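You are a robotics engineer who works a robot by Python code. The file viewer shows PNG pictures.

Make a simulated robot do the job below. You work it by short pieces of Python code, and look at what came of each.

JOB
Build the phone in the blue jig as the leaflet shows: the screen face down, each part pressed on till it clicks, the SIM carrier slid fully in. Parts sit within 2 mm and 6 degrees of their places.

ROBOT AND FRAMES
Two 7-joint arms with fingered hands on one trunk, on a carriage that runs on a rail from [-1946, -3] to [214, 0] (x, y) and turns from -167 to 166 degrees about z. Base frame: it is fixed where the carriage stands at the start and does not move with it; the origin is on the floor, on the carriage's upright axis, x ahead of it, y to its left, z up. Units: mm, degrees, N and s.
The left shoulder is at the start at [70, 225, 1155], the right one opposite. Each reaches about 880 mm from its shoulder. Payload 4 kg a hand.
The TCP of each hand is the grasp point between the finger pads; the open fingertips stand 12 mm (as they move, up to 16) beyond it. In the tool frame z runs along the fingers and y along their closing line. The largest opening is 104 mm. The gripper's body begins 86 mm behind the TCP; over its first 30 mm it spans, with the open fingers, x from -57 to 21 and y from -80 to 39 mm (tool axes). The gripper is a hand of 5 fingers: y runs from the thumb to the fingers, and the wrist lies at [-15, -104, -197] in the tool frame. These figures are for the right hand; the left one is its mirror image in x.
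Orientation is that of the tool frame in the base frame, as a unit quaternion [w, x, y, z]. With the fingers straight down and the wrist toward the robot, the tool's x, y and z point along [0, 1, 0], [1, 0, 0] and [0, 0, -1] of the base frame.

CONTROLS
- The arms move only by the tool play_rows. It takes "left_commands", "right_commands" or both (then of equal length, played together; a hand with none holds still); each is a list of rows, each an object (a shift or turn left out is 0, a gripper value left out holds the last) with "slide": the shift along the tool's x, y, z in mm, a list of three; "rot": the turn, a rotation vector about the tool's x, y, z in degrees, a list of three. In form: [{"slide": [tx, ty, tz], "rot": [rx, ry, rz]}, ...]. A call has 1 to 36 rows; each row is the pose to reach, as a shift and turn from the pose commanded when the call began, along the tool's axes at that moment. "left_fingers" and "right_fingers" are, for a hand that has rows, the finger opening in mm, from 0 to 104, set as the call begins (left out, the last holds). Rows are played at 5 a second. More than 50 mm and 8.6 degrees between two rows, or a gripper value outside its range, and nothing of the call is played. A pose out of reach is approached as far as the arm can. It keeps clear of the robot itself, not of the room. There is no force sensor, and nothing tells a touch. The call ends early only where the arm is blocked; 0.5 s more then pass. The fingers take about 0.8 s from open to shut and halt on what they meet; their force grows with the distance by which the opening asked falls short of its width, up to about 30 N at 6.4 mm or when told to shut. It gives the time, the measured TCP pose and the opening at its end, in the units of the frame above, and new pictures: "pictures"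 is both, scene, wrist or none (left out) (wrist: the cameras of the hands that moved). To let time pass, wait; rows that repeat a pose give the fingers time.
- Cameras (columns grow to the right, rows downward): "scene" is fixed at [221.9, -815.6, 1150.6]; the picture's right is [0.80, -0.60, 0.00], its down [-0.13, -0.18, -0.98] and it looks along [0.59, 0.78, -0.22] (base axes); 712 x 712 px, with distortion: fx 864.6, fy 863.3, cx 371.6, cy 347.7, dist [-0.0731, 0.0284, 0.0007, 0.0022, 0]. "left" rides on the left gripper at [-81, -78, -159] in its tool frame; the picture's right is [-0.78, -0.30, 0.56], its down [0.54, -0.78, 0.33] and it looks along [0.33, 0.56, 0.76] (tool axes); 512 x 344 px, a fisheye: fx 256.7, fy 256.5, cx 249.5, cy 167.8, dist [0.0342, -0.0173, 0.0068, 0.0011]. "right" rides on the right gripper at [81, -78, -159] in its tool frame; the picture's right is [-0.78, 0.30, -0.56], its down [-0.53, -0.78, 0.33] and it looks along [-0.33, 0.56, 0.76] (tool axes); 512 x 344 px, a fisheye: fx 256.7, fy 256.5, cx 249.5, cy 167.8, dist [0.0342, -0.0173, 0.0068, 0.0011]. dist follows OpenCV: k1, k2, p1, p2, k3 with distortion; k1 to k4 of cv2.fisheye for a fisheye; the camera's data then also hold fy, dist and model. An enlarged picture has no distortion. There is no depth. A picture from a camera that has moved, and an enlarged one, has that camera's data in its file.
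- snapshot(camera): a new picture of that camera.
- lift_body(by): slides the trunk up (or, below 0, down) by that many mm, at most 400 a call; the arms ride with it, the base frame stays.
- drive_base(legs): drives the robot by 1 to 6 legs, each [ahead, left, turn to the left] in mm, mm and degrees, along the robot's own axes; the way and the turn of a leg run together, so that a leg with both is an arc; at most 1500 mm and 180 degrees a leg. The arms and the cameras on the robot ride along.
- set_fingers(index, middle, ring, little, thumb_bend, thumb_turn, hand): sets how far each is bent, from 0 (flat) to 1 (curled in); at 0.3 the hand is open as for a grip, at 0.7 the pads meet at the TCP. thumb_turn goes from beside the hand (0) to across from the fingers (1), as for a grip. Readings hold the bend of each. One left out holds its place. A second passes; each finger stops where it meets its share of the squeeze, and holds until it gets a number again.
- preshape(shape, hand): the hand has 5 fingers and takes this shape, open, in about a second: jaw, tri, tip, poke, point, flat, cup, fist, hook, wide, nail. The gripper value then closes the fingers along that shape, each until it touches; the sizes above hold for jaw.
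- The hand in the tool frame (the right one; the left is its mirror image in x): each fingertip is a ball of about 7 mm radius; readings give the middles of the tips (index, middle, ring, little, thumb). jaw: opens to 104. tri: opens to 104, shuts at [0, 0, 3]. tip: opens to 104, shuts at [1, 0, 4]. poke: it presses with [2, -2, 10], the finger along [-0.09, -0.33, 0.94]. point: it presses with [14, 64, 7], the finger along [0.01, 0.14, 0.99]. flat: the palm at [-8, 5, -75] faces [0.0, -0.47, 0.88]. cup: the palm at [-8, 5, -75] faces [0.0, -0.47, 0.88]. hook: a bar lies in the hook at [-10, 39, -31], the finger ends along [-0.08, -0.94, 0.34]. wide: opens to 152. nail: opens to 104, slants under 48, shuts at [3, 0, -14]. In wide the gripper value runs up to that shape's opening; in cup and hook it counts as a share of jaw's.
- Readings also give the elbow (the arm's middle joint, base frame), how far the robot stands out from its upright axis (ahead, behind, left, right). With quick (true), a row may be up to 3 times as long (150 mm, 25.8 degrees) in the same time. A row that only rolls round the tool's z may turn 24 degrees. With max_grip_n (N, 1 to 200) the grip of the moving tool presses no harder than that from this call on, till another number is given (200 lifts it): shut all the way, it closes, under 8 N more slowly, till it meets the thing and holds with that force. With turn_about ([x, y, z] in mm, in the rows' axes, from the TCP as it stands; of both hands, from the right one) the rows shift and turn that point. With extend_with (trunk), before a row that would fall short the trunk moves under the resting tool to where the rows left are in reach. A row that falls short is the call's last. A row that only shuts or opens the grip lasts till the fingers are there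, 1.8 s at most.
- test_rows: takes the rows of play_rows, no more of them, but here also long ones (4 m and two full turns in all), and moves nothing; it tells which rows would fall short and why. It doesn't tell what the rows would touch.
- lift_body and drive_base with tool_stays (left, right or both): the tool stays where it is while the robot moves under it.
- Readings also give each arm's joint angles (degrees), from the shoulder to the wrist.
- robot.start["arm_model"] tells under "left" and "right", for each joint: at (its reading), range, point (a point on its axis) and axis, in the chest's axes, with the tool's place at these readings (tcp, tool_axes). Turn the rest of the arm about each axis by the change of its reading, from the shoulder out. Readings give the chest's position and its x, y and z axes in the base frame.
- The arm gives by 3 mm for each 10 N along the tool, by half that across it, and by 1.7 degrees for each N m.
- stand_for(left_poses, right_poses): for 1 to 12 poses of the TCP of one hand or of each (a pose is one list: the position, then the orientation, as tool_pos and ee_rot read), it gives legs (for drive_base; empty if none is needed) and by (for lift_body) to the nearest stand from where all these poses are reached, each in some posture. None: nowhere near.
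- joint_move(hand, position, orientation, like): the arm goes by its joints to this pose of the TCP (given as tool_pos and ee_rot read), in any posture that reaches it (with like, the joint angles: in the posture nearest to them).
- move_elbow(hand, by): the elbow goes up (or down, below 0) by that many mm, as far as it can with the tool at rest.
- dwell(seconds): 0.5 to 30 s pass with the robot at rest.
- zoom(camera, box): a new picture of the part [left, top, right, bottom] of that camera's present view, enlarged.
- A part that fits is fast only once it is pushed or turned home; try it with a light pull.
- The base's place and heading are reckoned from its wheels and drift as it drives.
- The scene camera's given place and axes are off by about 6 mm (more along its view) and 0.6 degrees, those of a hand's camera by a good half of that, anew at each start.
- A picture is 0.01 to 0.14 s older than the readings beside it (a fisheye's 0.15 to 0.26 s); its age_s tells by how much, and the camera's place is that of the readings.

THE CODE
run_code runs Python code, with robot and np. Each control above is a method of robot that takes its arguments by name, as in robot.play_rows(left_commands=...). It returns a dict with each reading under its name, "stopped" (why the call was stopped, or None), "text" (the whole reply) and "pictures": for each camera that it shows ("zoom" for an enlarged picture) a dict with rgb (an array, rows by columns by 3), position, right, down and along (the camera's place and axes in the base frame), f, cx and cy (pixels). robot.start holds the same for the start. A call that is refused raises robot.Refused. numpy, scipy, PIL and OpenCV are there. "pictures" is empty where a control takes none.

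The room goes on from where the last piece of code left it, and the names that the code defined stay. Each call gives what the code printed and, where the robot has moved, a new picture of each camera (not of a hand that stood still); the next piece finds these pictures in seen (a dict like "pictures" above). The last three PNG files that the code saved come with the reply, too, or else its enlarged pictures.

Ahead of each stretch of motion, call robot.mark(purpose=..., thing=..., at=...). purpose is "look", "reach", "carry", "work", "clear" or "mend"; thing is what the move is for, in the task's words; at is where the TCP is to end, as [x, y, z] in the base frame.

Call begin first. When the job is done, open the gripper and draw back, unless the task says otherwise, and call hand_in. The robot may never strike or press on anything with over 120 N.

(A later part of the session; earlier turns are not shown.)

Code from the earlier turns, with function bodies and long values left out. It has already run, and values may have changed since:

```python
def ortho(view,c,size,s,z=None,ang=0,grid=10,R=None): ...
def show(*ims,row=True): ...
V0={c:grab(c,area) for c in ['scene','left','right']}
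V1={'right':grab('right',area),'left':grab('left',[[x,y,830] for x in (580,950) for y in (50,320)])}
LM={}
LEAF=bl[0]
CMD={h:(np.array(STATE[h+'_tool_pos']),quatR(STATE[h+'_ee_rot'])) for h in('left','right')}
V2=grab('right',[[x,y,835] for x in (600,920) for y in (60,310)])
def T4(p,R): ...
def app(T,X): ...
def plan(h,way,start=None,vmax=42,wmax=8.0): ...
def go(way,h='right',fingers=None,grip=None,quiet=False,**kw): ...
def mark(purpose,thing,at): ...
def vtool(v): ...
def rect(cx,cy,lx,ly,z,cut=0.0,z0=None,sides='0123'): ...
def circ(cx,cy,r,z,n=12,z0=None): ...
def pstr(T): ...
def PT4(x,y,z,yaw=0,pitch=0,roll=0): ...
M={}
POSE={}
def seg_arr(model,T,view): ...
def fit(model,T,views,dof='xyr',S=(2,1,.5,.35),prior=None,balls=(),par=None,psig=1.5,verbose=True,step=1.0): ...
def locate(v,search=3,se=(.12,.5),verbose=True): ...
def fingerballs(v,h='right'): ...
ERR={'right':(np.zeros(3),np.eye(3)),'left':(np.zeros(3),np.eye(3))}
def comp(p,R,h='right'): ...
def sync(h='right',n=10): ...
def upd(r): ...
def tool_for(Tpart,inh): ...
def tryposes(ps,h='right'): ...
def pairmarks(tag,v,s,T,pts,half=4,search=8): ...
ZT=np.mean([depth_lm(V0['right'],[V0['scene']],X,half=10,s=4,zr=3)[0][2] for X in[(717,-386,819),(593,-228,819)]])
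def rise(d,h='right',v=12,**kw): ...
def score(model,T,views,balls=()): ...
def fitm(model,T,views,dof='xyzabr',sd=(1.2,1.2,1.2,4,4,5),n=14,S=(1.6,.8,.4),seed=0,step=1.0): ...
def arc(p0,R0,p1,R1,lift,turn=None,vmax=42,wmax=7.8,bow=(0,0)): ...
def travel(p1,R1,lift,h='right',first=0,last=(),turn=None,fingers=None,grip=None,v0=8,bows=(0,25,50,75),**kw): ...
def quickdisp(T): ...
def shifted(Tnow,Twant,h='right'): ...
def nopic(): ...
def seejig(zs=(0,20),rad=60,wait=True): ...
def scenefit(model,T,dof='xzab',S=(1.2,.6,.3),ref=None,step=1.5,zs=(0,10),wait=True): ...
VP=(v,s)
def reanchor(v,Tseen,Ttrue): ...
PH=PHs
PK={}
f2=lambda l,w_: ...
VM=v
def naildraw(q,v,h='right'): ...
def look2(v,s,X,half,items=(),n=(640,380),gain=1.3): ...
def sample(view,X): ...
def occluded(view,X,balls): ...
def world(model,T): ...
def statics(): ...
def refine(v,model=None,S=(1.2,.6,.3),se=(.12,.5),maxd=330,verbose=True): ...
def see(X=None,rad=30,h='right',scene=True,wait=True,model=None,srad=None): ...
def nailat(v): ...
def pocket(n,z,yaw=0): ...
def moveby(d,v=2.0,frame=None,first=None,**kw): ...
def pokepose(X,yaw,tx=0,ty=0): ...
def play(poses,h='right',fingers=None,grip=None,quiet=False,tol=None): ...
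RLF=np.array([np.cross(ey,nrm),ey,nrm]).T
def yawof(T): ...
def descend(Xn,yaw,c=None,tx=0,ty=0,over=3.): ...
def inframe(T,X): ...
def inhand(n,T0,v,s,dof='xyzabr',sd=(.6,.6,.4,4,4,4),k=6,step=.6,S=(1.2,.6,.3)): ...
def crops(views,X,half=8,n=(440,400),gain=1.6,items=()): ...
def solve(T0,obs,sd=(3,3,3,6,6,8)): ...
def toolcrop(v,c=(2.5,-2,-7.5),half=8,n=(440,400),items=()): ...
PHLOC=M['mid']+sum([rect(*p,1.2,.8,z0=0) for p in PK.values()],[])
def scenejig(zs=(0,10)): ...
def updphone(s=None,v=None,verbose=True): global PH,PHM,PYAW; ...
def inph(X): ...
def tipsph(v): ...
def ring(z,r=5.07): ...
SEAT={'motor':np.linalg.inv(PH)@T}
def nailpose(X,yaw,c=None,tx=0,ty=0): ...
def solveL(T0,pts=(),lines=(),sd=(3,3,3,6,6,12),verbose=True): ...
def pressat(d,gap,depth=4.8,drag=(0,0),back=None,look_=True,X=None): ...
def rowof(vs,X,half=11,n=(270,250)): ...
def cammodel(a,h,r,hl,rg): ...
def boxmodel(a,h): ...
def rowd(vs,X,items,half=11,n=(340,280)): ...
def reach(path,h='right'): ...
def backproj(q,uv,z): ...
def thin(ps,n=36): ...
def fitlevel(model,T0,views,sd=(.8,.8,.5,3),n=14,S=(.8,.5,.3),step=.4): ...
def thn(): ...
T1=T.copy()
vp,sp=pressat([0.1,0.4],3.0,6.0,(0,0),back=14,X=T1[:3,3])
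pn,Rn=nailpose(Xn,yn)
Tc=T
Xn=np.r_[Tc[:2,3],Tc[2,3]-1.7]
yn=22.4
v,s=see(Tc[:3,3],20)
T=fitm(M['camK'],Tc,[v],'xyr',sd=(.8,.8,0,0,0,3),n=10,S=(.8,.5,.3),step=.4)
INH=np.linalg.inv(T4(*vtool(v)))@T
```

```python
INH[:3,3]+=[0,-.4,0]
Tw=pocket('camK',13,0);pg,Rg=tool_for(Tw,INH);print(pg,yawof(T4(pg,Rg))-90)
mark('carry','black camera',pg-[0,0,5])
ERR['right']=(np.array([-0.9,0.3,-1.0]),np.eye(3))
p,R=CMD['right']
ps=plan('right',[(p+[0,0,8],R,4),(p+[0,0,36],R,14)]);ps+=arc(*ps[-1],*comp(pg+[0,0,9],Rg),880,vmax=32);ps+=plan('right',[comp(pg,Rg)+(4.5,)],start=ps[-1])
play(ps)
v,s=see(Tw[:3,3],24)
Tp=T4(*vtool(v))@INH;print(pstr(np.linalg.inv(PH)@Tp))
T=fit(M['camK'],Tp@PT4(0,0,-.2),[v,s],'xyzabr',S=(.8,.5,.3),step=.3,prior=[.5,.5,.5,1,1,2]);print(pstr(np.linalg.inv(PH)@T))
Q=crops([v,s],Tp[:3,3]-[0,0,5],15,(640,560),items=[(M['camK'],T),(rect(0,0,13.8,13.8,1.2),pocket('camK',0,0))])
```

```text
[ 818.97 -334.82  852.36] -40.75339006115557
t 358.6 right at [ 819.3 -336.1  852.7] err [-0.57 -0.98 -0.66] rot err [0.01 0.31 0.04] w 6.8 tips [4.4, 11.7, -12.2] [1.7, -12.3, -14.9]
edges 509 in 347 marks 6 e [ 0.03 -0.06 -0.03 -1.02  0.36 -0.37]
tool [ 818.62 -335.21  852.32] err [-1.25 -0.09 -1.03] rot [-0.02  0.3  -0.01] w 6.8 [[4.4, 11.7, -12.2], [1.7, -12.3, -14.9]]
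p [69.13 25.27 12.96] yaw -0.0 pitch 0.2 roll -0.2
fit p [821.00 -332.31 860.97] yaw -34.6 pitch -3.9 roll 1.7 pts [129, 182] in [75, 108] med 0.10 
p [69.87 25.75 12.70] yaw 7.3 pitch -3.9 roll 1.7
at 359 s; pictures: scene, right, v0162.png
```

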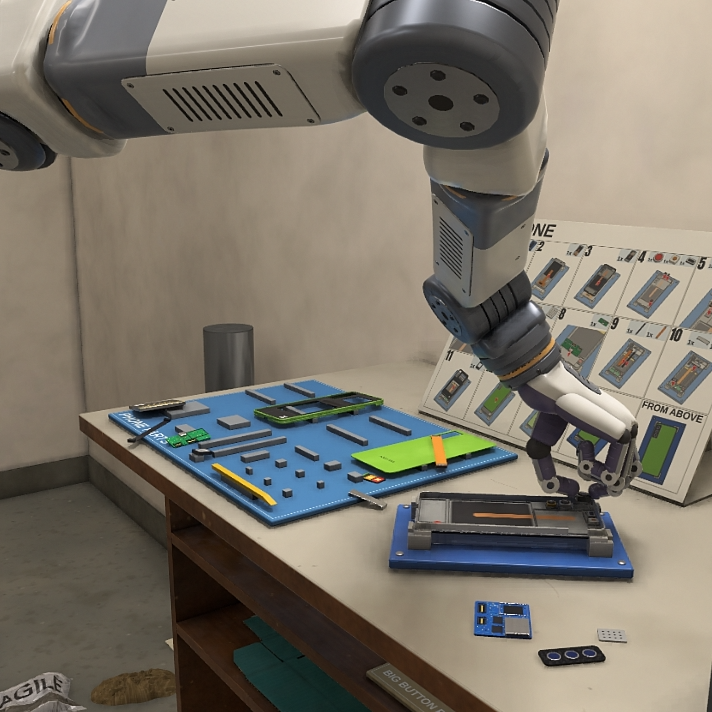

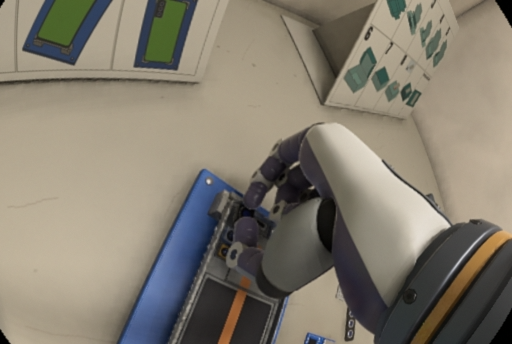

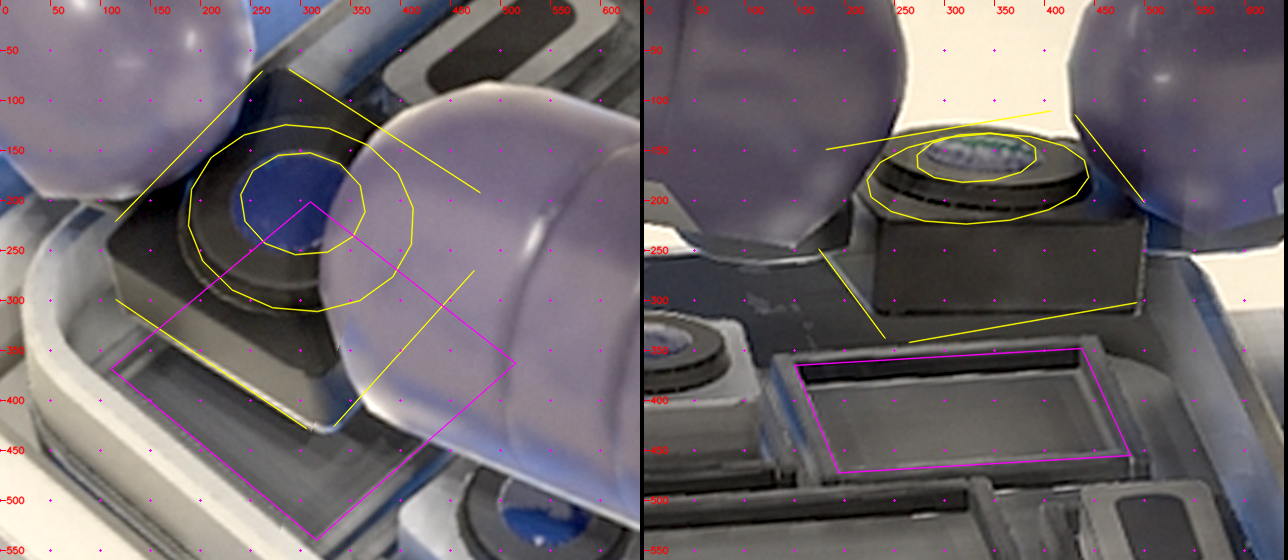

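```python
a=6.45;h_=4.6
T=solveL(Tp,[(Q[0],(0,0,1.2),(296,200)),(Q[1],(0,0,1.2),(338,153))],[(Q[0],(a,a,0),(-a,a,0),[(115,256),(315,371)]),(Q[0],(a,a,-h_),(-a,a,-h_),[(120,306),(308,428)]),(Q[0],(a,a,0),(a,-a,0),[(110,233),(262,73)]),(Q[0],(a,-a,0),(-a,-a,0),[(292,72),(375,120)]),
 (Q[1],(a,-a,0),(-a,-a,0),[(238,221),(495,221)]),(Q[1],(a,-a,-h_),(-a,-a,-h_),[(240,313),(490,316)]),(Q[1],(-a,-a,-h_),(-a,a,-h_),[(185,258),(226,306)]),(Q[1],(a,-a,0),(a,-a,-h_),[(504,265)])],sd=(2,2,1,8,8,12))
print(pstr(np.linalg.inv(PH)@T));INH=np.linalg.inv(T4(*vtool(v)))@T;print(pstr(INH))
Q=crops([v,s],Tp[:3,3]-[0,0,5],15,(640,560),items=[(M['camK'],T),(rect(0,0,13.8,13.8,1.2),pocket('camK',0,0))])
```

```text
solved p [821.23 -332.37 861.06] yaw -36.5 pitch 5.4 roll -2.2 res [-0.14 -0.02  0.08  0.01  0.07 -0.13 -0.05  0.25 -0.02 -0.13 -0.06  0.   -0.   -0.03  0.09 -0.09 -0.05  0.06 -0.07]
p [70.09 25.85 12.79] yaw 5.5 pitch 5.4 roll -2.2
p [3.81 0.09 -8.75] yaw 85.7 pitch -5.2 roll 178.0
at 359 s; pictures: v0163.png
```

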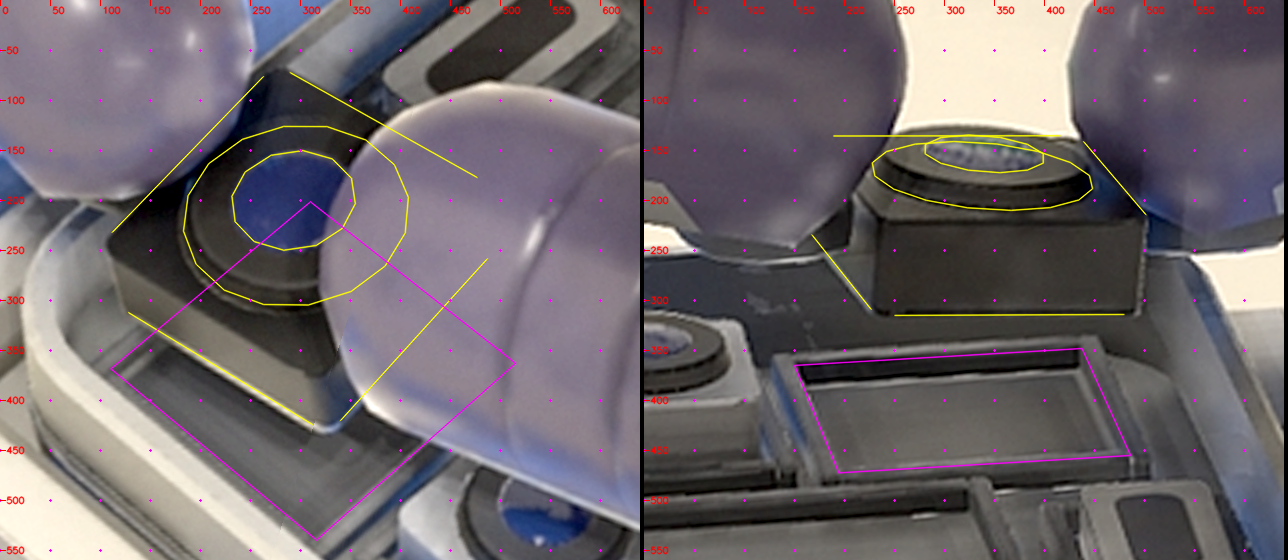

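```python
Tw=PH@PT4(PK['camK'][0],PK['camK'][1],8.6,0,2.5,-1)
pg,Rg=shifted(T,Tw)
go([(pg+[0,0,2],Rg,1.5),(pg,Rg,1.0)],quiet=True)
v,s=see(Tw[:3,3],20)
Tp=T4(*vtool(v))@INH
T=fit(M['camK'],Tp,[v,s],'xyzabr',S=(.5,.3),step=.3,prior=[.5,.5,.5,1,1,1.5]);print(pstr(np.linalg.inv(PH)@Tp),pstr(np.linalg.inv(PH)@T))
Q=crops([v,s],Tp[:3,3]-[0,0,3],13,(640,500),items=[(M['camK'],Tp),(rect(0,0,15.4,15.4,1.2),pocket('camK',0,0))])
```

```text
edges 440 in 312 marks 5 e [ 0.03 -0.12  0.05 -1.   -0.79 -1.33]
tool [ 818.03 -334.32  847.94] err [-1.18  0.2  -1.2 ] rot [-0.11  0.02  0.06] w 6.4 [[3.9, 9.9, -12.7], [3.0, -12.6, -14.9]]
fit p [820.24 -331.26 856.64] yaw -45.9 pitch -0.5 roll -0.9 pts [131, 192] in [81, 119] med 0.09 
p [68.93 25.89 8.50] yaw 0.1 pitch 2.2 roll -0.9 p [68.61 26.02 8.37] yaw -3.9 pitch -0.5 roll -0.9
at 361 s; pictures: scene, right, v0164.png
```

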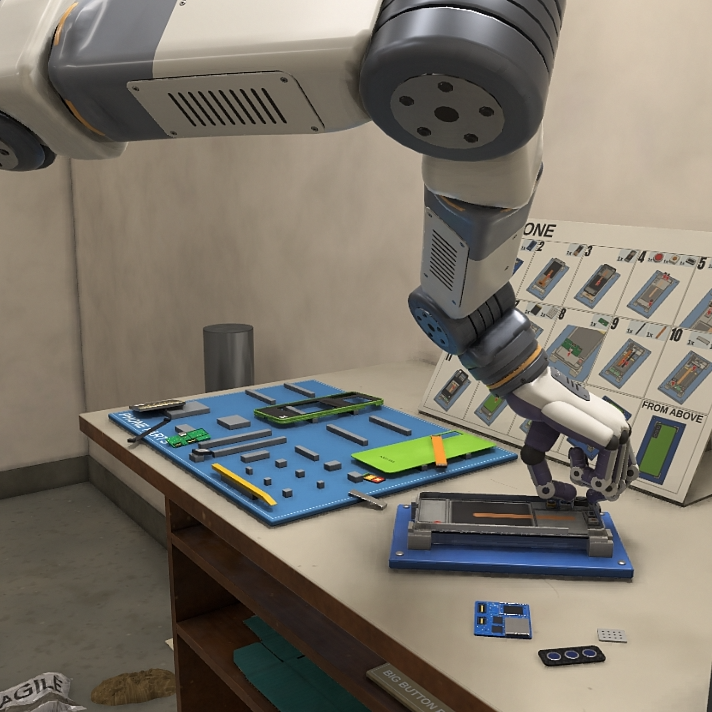

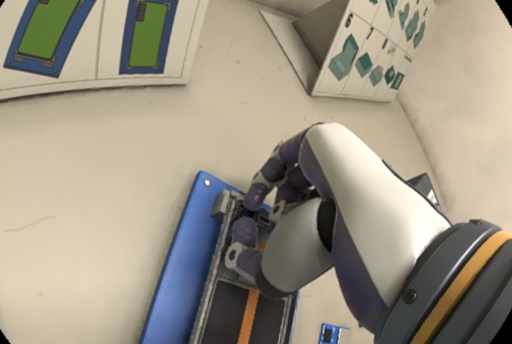

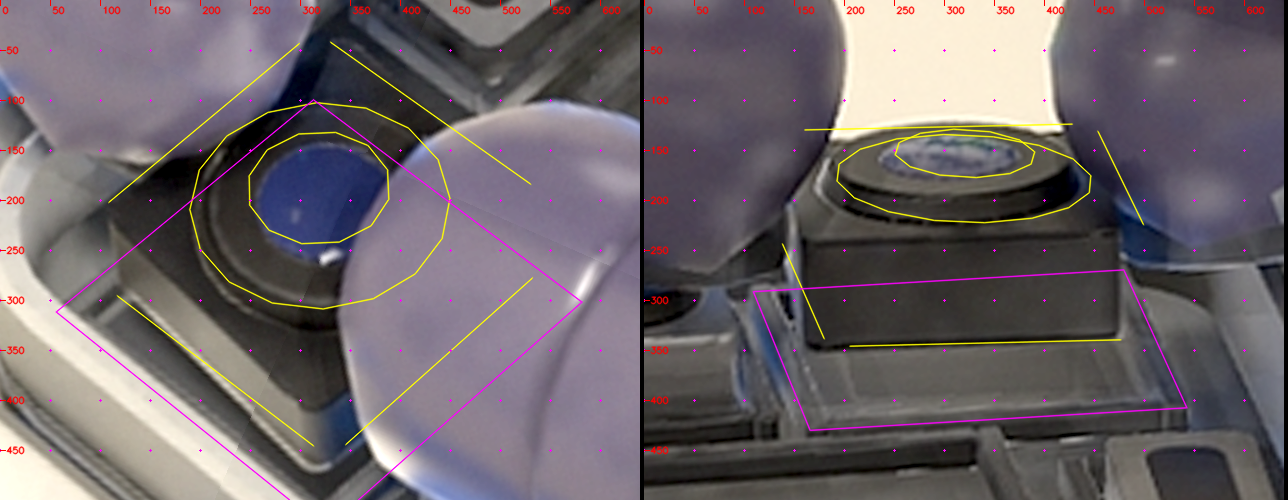

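```python
T=solveL(Tp,[(Q[0],(0,0,1.2),(322,201)),(Q[1],(0,0,1.2),(305,155))],[(Q[0],(a,a,0),(-a,a,0),[(120,231),(300,406)]),(Q[0],(a,a,-h_),(-a,a,-h_),[(125,292),(300,462)]),(Q[0],(a,a,0),(a,-a,0),[(112,203),(300,62)]),(Q[0],(a,-a,0),(-a,-a,0),[(345,42),(425,110)]),
 (Q[1],(a,-a,0),(-a,-a,0),[(170,238),(468,232)]),(Q[1],(a,-a,-h_),(-a,-a,-h_),[(170,348),(466,336)]),(Q[1],(-a,-a,0),(-a,-a,-h_),[(160,290)]),(Q[1],(a,-a,0),(a,-a,-h_),[(476,280)])],sd=(2,2,1,8,8,12))
print(pstr(np.linalg.inv(PH)@T));INH=np.linalg.inv(T4(*vtool(v)))@T;print(pstr(INH))
Q=crops([v,s],Tp[:3,3]-[0,0,3],13,(640,500),items=[(M['camK'],T),(rect(0,0,13.8,13.8,1.2),pocket('camK',0,0))])
```

```text
solved p [820.19 -331.06 856.55] yaw -47.1 pitch -0.4 roll -3.1 res [ 0.04  0.04  0.05  0.04 -0.03  0.05  0.    0.04  0.07 -0.06  0.02 -0.09  0.02 -0.11 -0.05  0.06 -0.07  0.06]
p [68.44 26.13 8.29] yaw -5.2 pitch -0.4 roll -3.1
p [4.01 -0.43 -8.56] yaw 90.9 pitch -2.5 roll 175.6
at 361 s; pictures: v0165.png
```

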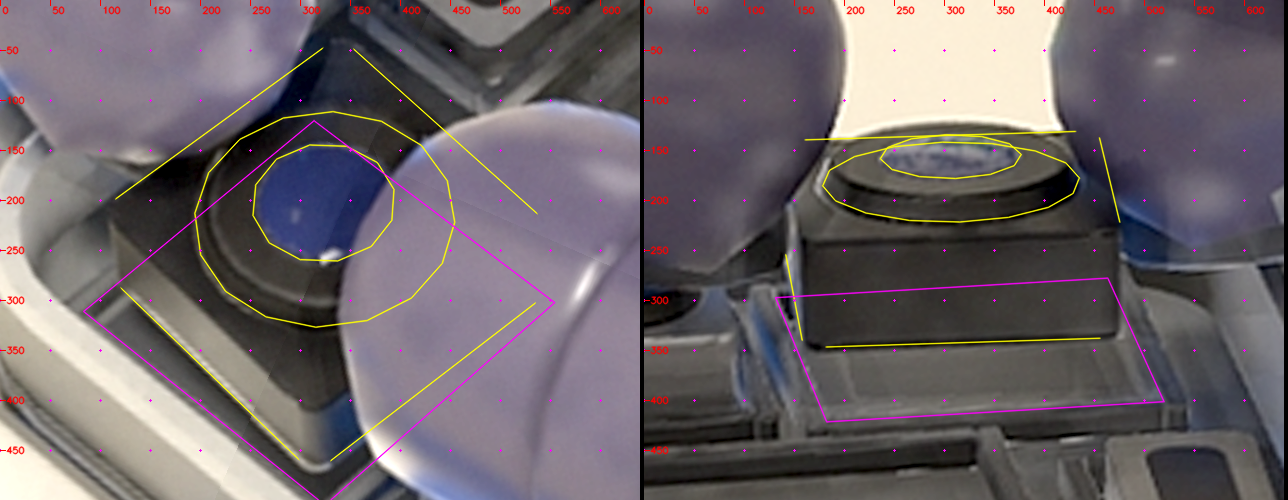

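```python
Tw=PH@PT4(PK['camK'][0],PK['camK'][1],8.2,-0.3,-0.4,-3)
pg,Rg=shifted(T,Tw)
play(plan('right',[(pg,Rg,1.0)],wmax=1.7),quiet=True)
v,s=see(Tw[:3,3],20)
Tp=T4(*vtool(v))@INH
T=fit(M['camK'],Tp,[v,s],'xyzabr',S=(.5,.3),step=.3,prior=[.5,.5,.5,1,1,1.5]);print(pstr(np.linalg.inv(PH)@Tp),pstr(np.linalg.inv(PH)@T))
Q=crops([v,s],Tp[:3,3]-[0,0,3],13,(640,500),items=[(M['camK'],Tp),(rect(0,0,13.8,13.8,1.2),pocket('camK',0,0))])
```

```text
edges 459 in 326 marks 5 e [-0.01  0.02 -0.   -1.52 -0.17 -0.76]
tool [ 818.99 -334.6   847.95] err [-0.76  0.7  -1.1 ] rot [-0.18  0.12 -0.15] w 6.4 [[3.9, 9.9, -12.7], [3.0, -12.6, -14.9]]
fit p [820.80 -331.08 856.47] yaw -42.9 pitch -1.1 roll -2.2 pts [132, 190] in [105, 127] med 0.05 
p [69.03 26.51 8.29] yaw -0.5 pitch -0.4 roll -3.1 p [68.90 26.53 8.21] yaw -0.9 pitch -1.1 roll -2.2
at 362 s; pictures: scene, right, v0166.png
```

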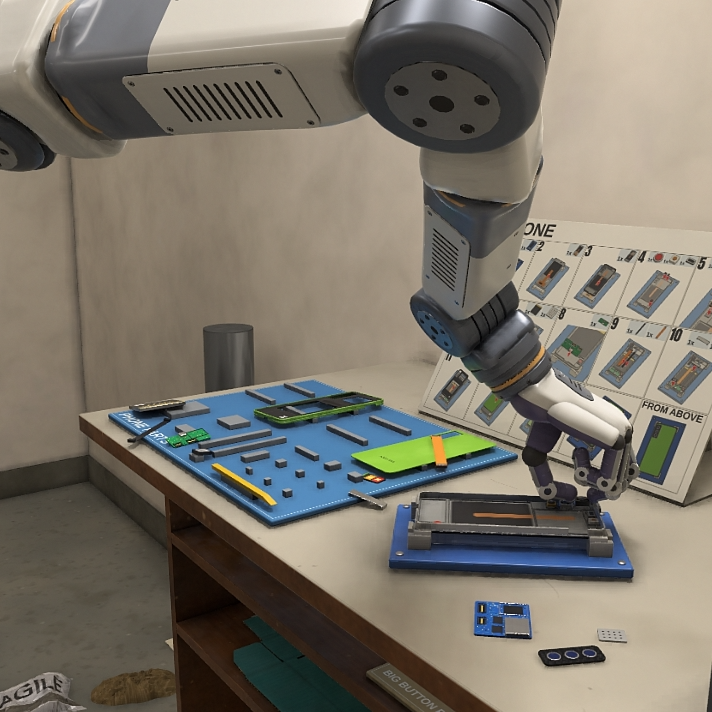

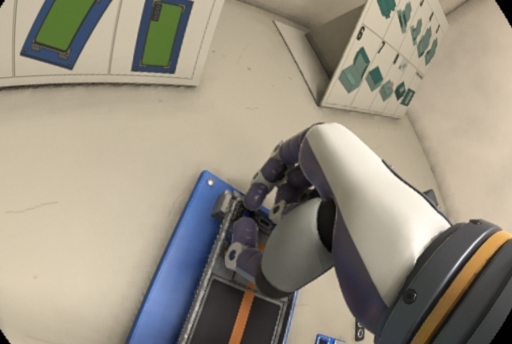

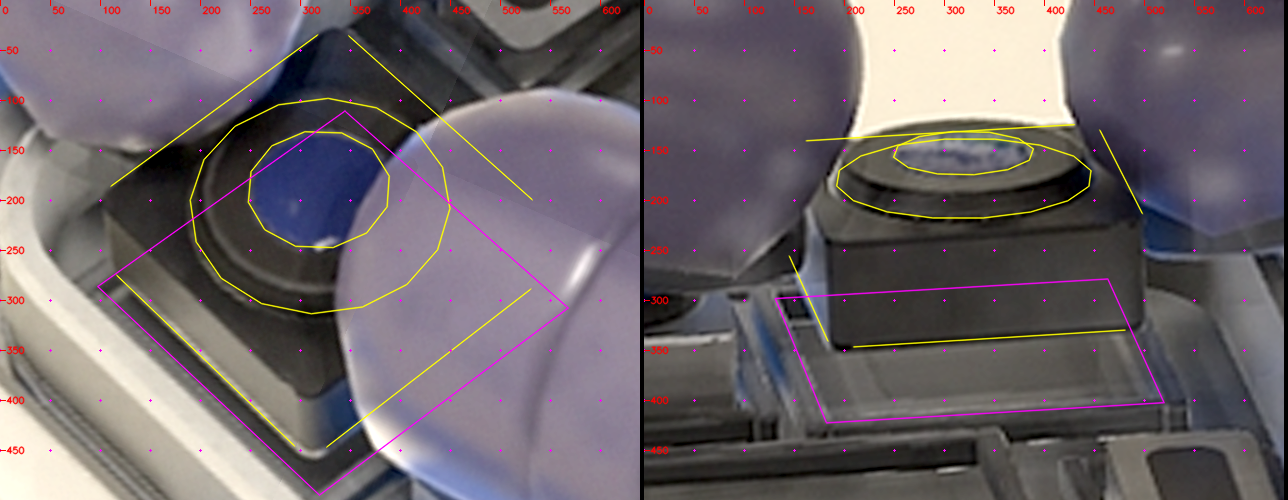

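```python
moveby([0.1,-0.6,-0.3],v=1)
play([CMD['right']]*2,fingers=12,quiet=True)
Xl=app(PH,[PK['camK'][0],PK['camK'][1],7.0]);p,R=CMD['right']
pt=Xl+[0,0,3.5]-ERR['right'][1]@R@thn()-ERR['right'][0]
mark('work','black camera',pt-[0,0,5])
go([(np.r_[p[:2],pt[2]],R,3),(pt,R,5)],quiet=True)
v,s=see(Xl,20);pp,RR=vtool(v);print(inph(pp+RR@thn()))
T=fitm(M['camK'],pocket('camK',5.7),[v,s],'xyzr',sd=(.5,.5,.3,0,0,3),n=8,S=(.7,.4,.3),step=.4);print(pstr(np.linalg.inv(PH)@T))
Q=crops([v,s],Xl-[0,0,2],13,(640,480),items=[(M['camK'],T),(circ(0,0,4,0),T4(pp+RR@thn(),np.eye(3)))])
```

```text
edges 456 in 349 marks 6 e [-0.02  0.02 -0.03 -1.13 -0.42 -0.53]
tool [ 828.16 -342.99  852.79] err [-1.05 -0.37 -0.95] rot [-0.12  0.08 -0.17] w 12.8 [[2.6, 14.5, -13.9], [3.3, -14.2, -14.9]]
[69.6  24.76 10.66]
scores [85, 85, 85, 85, 84]
fit p [820.45 -331.66 854.20] yaw -41.5 pitch 0.0 roll 0.0 pts [80, 219] in [65, 139] med 0.07 
p [69.03 25.86 5.93] yaw 0.4 pitch 0.0 roll 0.0
at 366 s; pictures: scene, right, v0167.png
```

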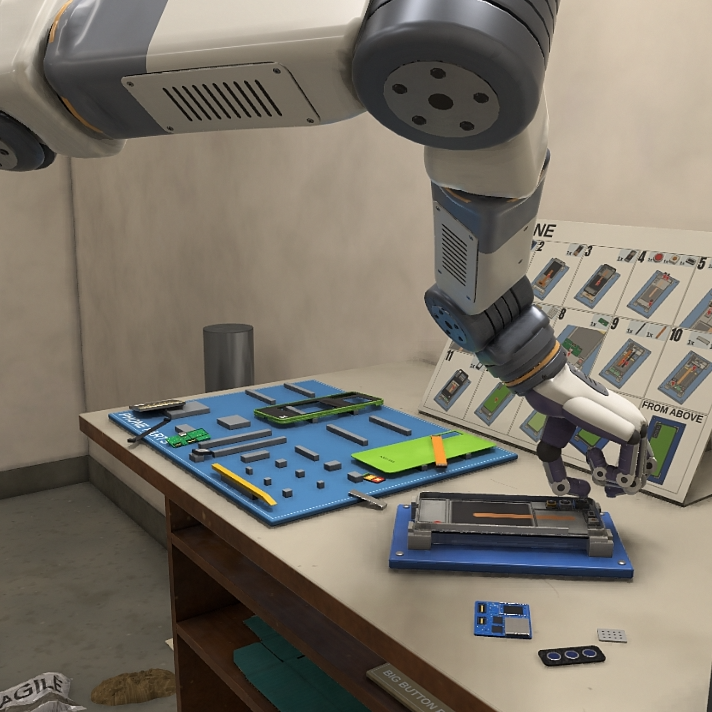

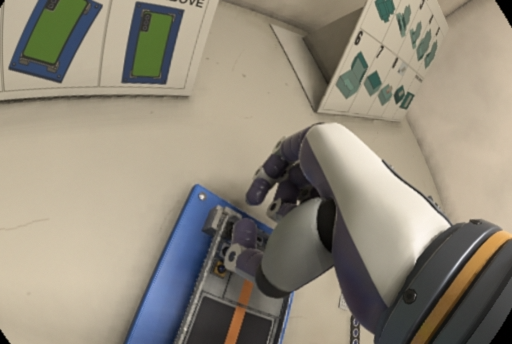

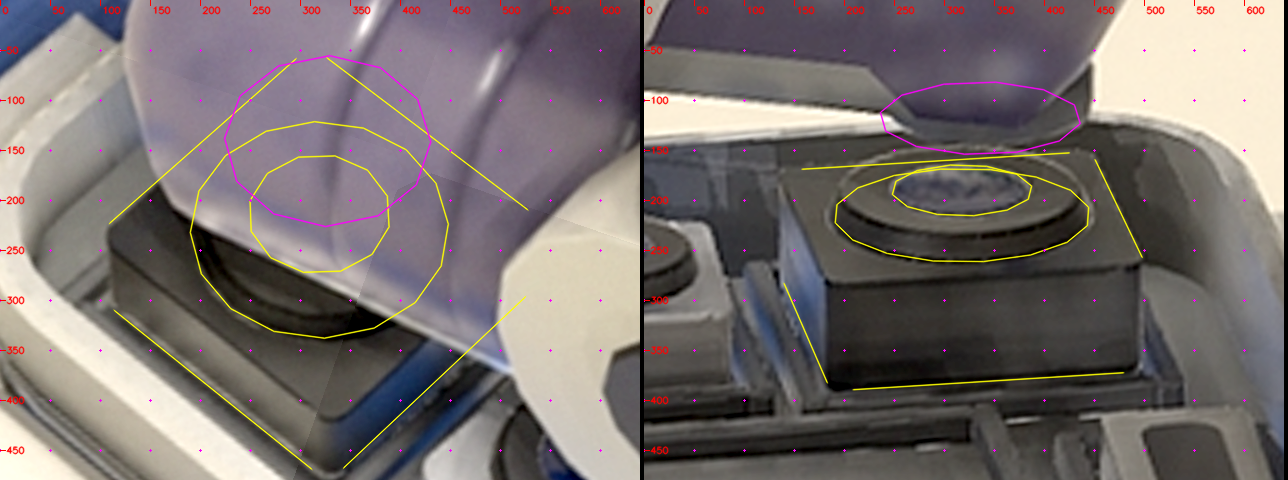

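```python
T1=T.copy()
vp,sp=pressat([-1.2,1.0],3.4,6.2,(0,0),back=15,X=T1[:3,3])
sj=updphone()
v,s=see(T1[:3,3]+[0,0,4],22)
T=fitm(M['camK'],pocket('camK',5.2),[v,s],'xyzr',sd=(.3,.3,.6,0,0,2),n=8,S=(.6,.4,.3),step=.4);print(pstr(np.linalg.inv(PH)@T))
Q=crops([vp,sp,v,s],T1[:3,3],13,(340,320),items=[(M['camK'],pocket('camK',4.7))])
```

```text
edges 463 in 346 marks 5 e [ 0.05 -0.08 -0.02 -1.11 -0.05 -1.28]
tool [ 826.96 -340.22  846.17] err [-2.02  0.85  2.03] rot [-0.06  0.06 -0.17] w 12.7 [[2.6, 14.5, -13.9], [2.9, -12.7, -15.3]]
phone moved p [-0.65 -0.11 0.00] yaw 0.1 pitch 0.0 roll 0.0 | from first p [-0.06 0.11 0.00] yaw 0.1 pitch 0.0 roll 0.0
edges 476 in 365 marks 7 e [ 0.04 -0.02 -0.01 -1.11 -0.43 -0.64]
tool [ 827.42 -340.58  864.29] err [-1.56  0.48 -1.05] rot [-0.12  0.1  -0.17] w 13.4 [[2.6, 14.5, -13.9], [1.5, -14.1, -14.3]]
scores [110, 110, 109, 108, 107]
fit p [820.04 -331.23 853.13] yaw -41.7 pitch 0.0 roll 0.0 pts [174, 212] in [107, 147] med 0.07 
p [69.12 25.92 4.86] yaw 0.2 pitch 0.0 roll 0.0
at 370 s; pictures: scene, right, v0168.png
```

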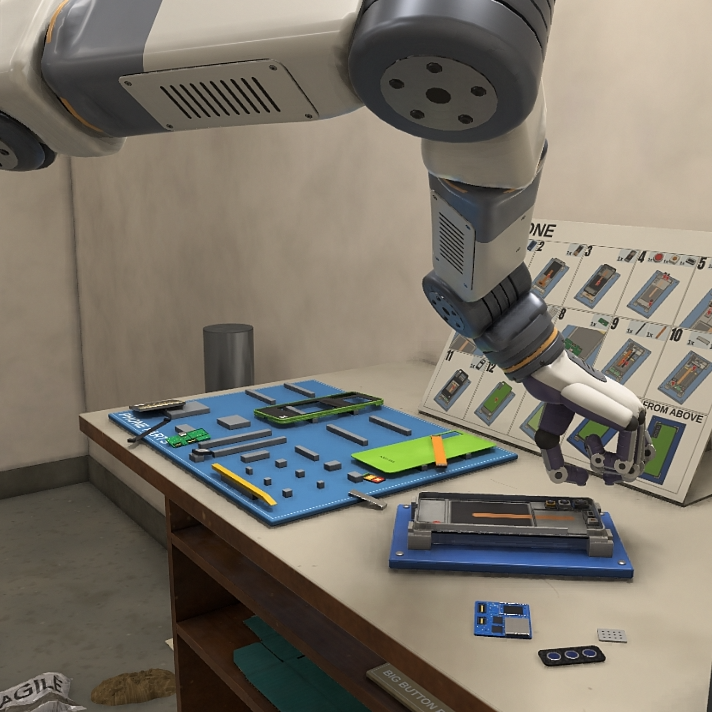

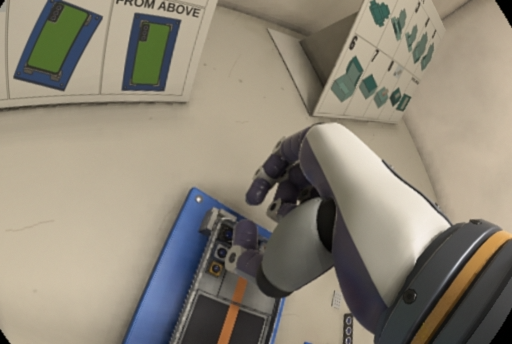

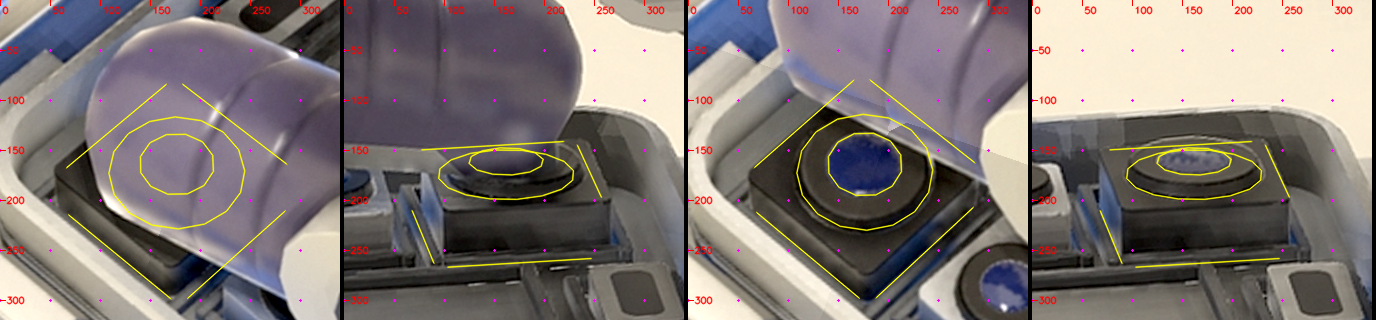

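```python
SEAT['camK']=np.linalg.inv(PH)@T
print(type(LEAF), RLF if isinstance(RLF,np.ndarray) else type(RLF))
for n in LM:
    if n[0]=='L': print(n,LM[n]['X'].round(0))
print(pstr(POSE['board']),len(M['board']));print([(a_.round(1).tolist(),b_.round(1).tolist(),c_) for a_,b_,c_ in M['board']])
print([(a_.round(1).tolist(),b_.round(1).tolist()) for a_,b_,c_ in PHLOC])
```

```text
<class 'numpy.ndarray'> [[ 0.5  -0.   -0.87]
 [-0.    1.   -0.  ]
 [ 0.87  0.    0.5 ]]
L2 [1088.  -24. 1052.]
L4 [1087. -184. 1051.]
L6 [1043.   57.  974.]
L7 [1043.  -24.  974.]
L9 [1043. -186.  974.]
L10 [1043. -267.  973.]
L11 [999.  55. 898.]
L12 [999. -27. 898.]
L13 [ 999. -107.  898.]
LF [1001. -276.  900.]
LA [1001. -320.  900.]
L8 [1043. -104.  974.]
p [651.50 -395.48 820.31] yaw -40.8 pitch -1.3 roll -0.6 4
[([21.0, -23.0, 0.0], [21.0, 23.0, 0.0], -1.2), ([19.0, 25.0, 0.0], [-19.0, 25.0, 0.0], -1.2), ([-21.0, 23.0, 0.0], [-21.0, -23.0, 0.0], -1.2), ([-19.0, -25.0, 0.0], [19.0, -25.0, 0.0], -1.2)]
[([81.3, -24.8, 6.0], [81.3, 24.8, 6.0]), ([69.3, 36.8, 6.0], [-69.3, 36.8, 6.0]), ([-81.3, 24.8, 6.0], [-81.3, -24.8, 6.0]), ([-65.0, -36.8, 6.0], [45.0, -36.8, 6.0]), ([80.0, -23.5, 6.0], [80.0, 23.5, 6.0]), ([68.0, 35.5, 6.0], [-68.0, 35.5, 6.0]), ([-65.0, -35.5, 6.0], [45.0, -35.5, 6.0]), ([21.0, -28.0, 0.0], [21.0, 27.9, 0.0]), ([19.0, 29.9, 0.0], [-47.9, 29.9, 0.0]), ([-49.9, 27.9, 0.0], [-49.9, -28.0, 0.0]), ([-47.9, -30.0, 0.0], [19.0, -30.0, 0.0]), ([55.0, 4.1, 0.0], [-27.0, 4.1, 0.0]), ([-27.0, -4.2, 0.0], [55.0, -4.2, 0.0]), ([76.9, 18.9, 1.2], [76.9, 32.6, 1.2]), ([76.1, 33.4, 1.2], [62.1, 33.4, 1.2]), ([61.3, 32.6, 1.2], [61.3, 18.9, 1.2]), ([62.1, 18.1, 1.2], [76.1, 18.1, 1.2]), ([60.4, 20.4, 1.2], [60.4, 31.3, 1.2]), ([59.6, 32.1, 1.2], [48.6, 32.1, 1.2]), ([47.8, 31.3, 1.2],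 [47.8, 20.4, 1.2]), ([48.6, 19.6, 1.2], [59.6, 19.6, 1.2]), ([46.8, 21.4, 1.2], [46.8, 30.3, 1.2]), ([46.0, 31.1, 1.2], [37.1, 31.1, 1.2]), ([36.3, 30.3, 1.2], [36.3, 21.4, 1.2]), ([37.1, 20.6, 1.2], [46.0, 20.6, 1.2]), ([79.4, -0.6, 1.2], [79.4, 12.2, 1.2]), ([78.6, 13.0, 1.2], [71.6, 13.0, 1.2]), ([70.8, 12.2, 1.2], [70.8, -0.6, 1.2]), ([71.6, -1.4, 1.2], [78.6, -1.4, 1.2]), ([79.8, -14.5, 1.2], [79.8, -5.4, 1.2]), ([79.0, -4.6, 1.2], [70.2, -4.6, 1.2]), ([69.4, -5.4, 1.2], [69.4, -14.5, 1.2]), ([70.2, -15.3, 1.2], [79.0, -15.3, 1.2]), ([68.9, -35.0, 1.2], [68.9, 15.8, 1.2]), ([68.1, 16.6, 1.2], [25.3, 16.6, 1.2]), ([24.5, 15.8, 1.2], [24.5, -35.0, 1.2]), ([25.3, -35.8, 1.2], [68.1, -35.8, 1.2]), ([23.9, -31.4, 1.2], [23.9, 31.6, 1.2]), ([23.1, 32.4, 1.2], [-51.7, 32.4, 1.2]), ([-52.5, 31.6, 1.2], [-52.5, -31.4, 1.2]), ([-51.7, -32.2, 1.2], [23.1, -32.2, 1.2]), ([-54.8, -21.7, 1.2], [-54.8, 30.5, 1.2]), ([-55.6, 31.3, 1.2], [-78.3, 31.3, 1.2]), ([-79.1, 30.5, 1.2], [-79.1, -21.7, 1.2]), ([-78.3, -22.5, 1.2], [-55.6, -22.5, 1.2]), ([-55.8, -34.5, 1.2], [-55.8, -23.6, 1.2]), ([-56.6, -22.8, 1.2], [-67.3, -22.8, 1.2]), ([-68.1, -23.6, 1.2], [-68.1, -34.5, 1.2]), ([-67.3, -35.3, 1.2], [-56.6, -35.3, 1.2])]
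at 370 s; pictures: none, as the robot has not moved
```

```python
def panel(view,n,s=5.4):
    c=LM[n]['X']+RLF@np.array([-36,-36,0.]);return ortho(view,c,(84,92),s,R=RLF,grid=0)
cands={'V0s':V0['scene'],'V1r':V1['right'],'V2':V2,'VP':VP[0],'VM':VM}
for k,w_ in cands.items(): print(k,[round((panel(w_,n,1).sum(2)>0).mean(),2) for n in('L6','L7','L8','L9','L10','L11','L12','L13')])
w_=V0['scene']
show(np.hstack([panel(w_,n) for n in('L6','L7','L8')]),np.hstack([panel(w_,n) for n in('L9','L10','L11')]),row=False)
```

```text
V0s [np.float64(1.0), np.float64(1.0), np.float64(1.0), np.float64(1.0), np.float64(0.8), np.float64(1.0), np.float64(1.0), np.float64(1.0)]
V1r [np.float64(1.0), np.float64(1.0), np.float64(1.0), np.float64(1.0), np.float64(1.0), np.float64(1.0), np.float64(1.0), np.float64(1.0)]
V2 [np.float64(1.0), np.float64(1.0), np.float64(0.88), np.float64(0.04), np.float64(0.0), np.float64(1.0), np.float64(1.0), np.float64(0.44)]
VP [np.float64(0.0), np.float64(0.12), np.float64(0.88), np.float64(1.0), np.float64(1.0), np.float64(0.16), np.float64(0.87), np.float64(1.0)]
VM [np.float64(1.0), np.float64(0.76), np.float64(0.0), np.float64(0.0), np.float64(0.0), np.float64(1.0), np.float64(0.47), np.float64(0.0)]
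at 370 s; pictures: v0169.png
```

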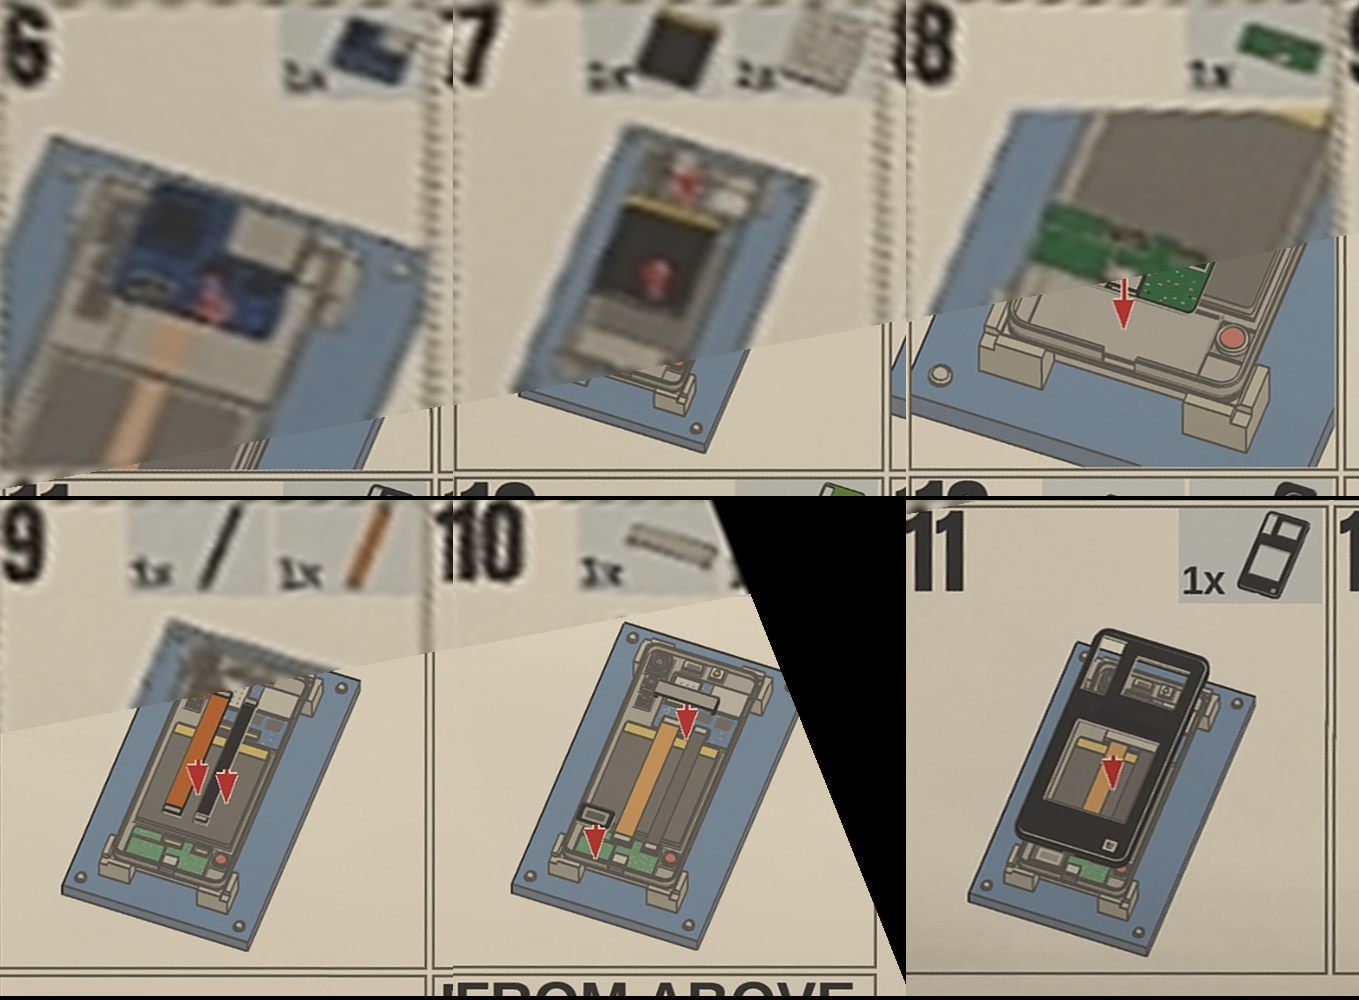

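```python
Tc=POSE['board'];yn=-40.8;Xn=np.r_[Tc[:2,3],ZT+0.5];pn,Rn=nailpose(Xn,yn)
mark('reach','main board',pn)
ERR['right']=(np.array([-0.9,0,-1.0]),np.eye(3))
travel(*comp(pn+[0,0,30],Rn),880,last=[comp(pn+[0,0,12],Rn)+(7,)],fingers=43,grip=4)
v,s=see(Tc[:3,3],42,srad=42);print(nailat(v))
T=fit(M['board'],Tc,[v,s],'xyr',S=(.8,.5,.3),step=1)
look2(v,s,T[:3,3]+[0,0,3],42,[(M['board'],T)],n=(680,560))
```

```text
t 372.4 right at [ 651.4 -396.5  826.5] err [0.38 1.49 0.6 ] rot err [-0.01 -0.26 -0.17] w 42.5 tips [1.0, 29.8, -12.9] [1.1, -29.8, -14.6]
edges 913 in 572 marks 2 e [ 0.12  0.09  0.05 -1.58 -1.24 -0.65]
tool [ 649.91 -397.65  825.09] err [-1.11  0.34 -0.81] rot [ 0.08 -0.14 -0.16] w 42.5 [[1.0, 29.8, -12.9], [1.1, -29.8, -14.6]]
[ 651.28 -395.15  831.8 ]
fit p [651.73 -394.88 820.30] yaw -41.8 pitch -1.3 roll -0.6 pts [50, 83] in [22, 38] med 0.13
at 373 s; pictures: scene, right, v0170.png
```

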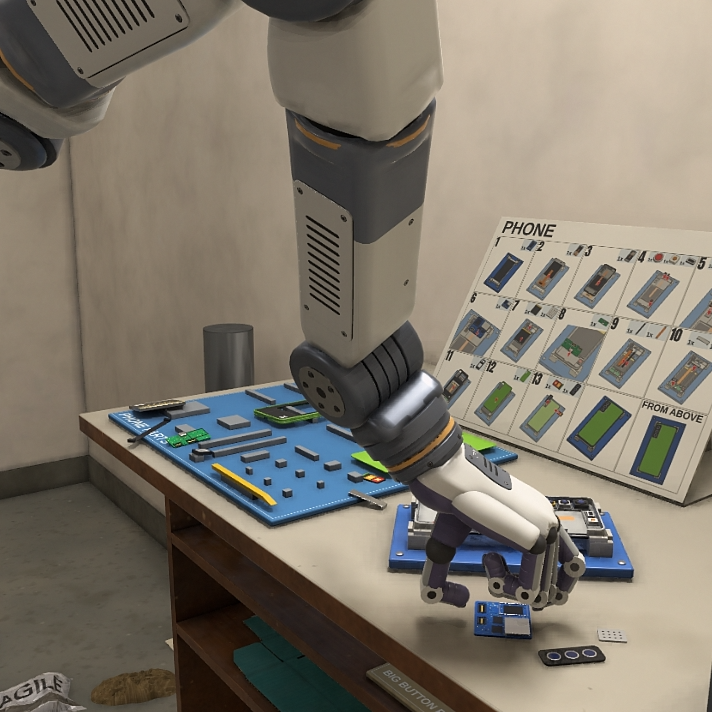

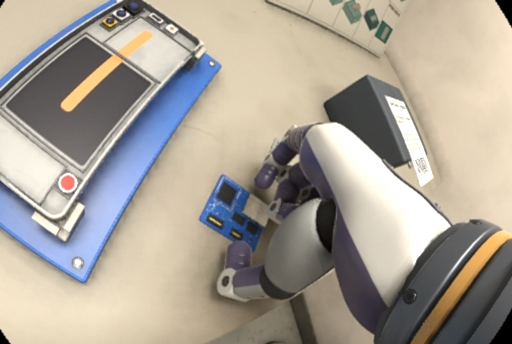

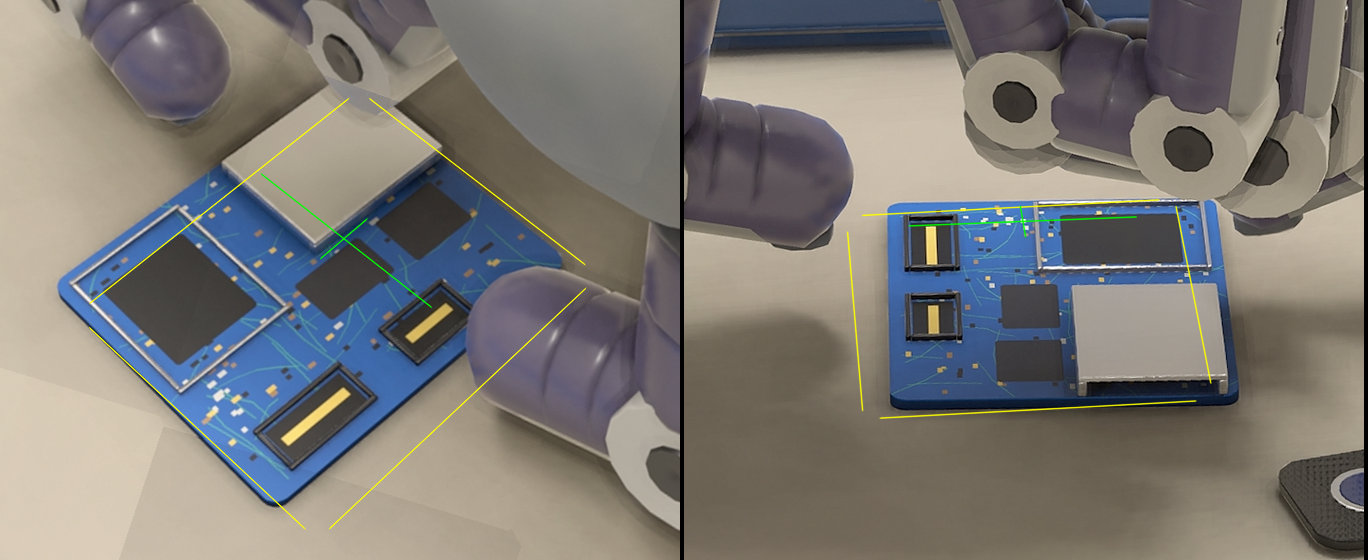

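```python
T=fitm(M['board'],PT4(656.1,-395.9,820.3,-46),[v,s],'xyzr',sd=(.8,.8,.2,0,0,2),n=8,S=(1.2,.6,.3))
POSE['board']=T;VB=(v,s,T.copy())
look2(v,s,T[:3,3]+[0,0,3],36,[(M['board'],T)],n=(680,520))
ims=[]
for z in(0,1.2):
    for w_ in(v,s): ims.append(ortho(w_,app(T,[0,0,z]),(56,48),12,R=T[:3,:3],grid=5))
show(np.hstack(ims[:2]),np.hstack(ims[2:]),row=False)
```

```text
scores [197, 197, 196, 187, 151]
fit p [655.25 -397.37 820.32] yaw -44.0 pitch 0.0 roll 0.0 pts [74, 167] in [49, 148] med 0.02
at 373 s; pictures: v0171.png, v0172.png
```

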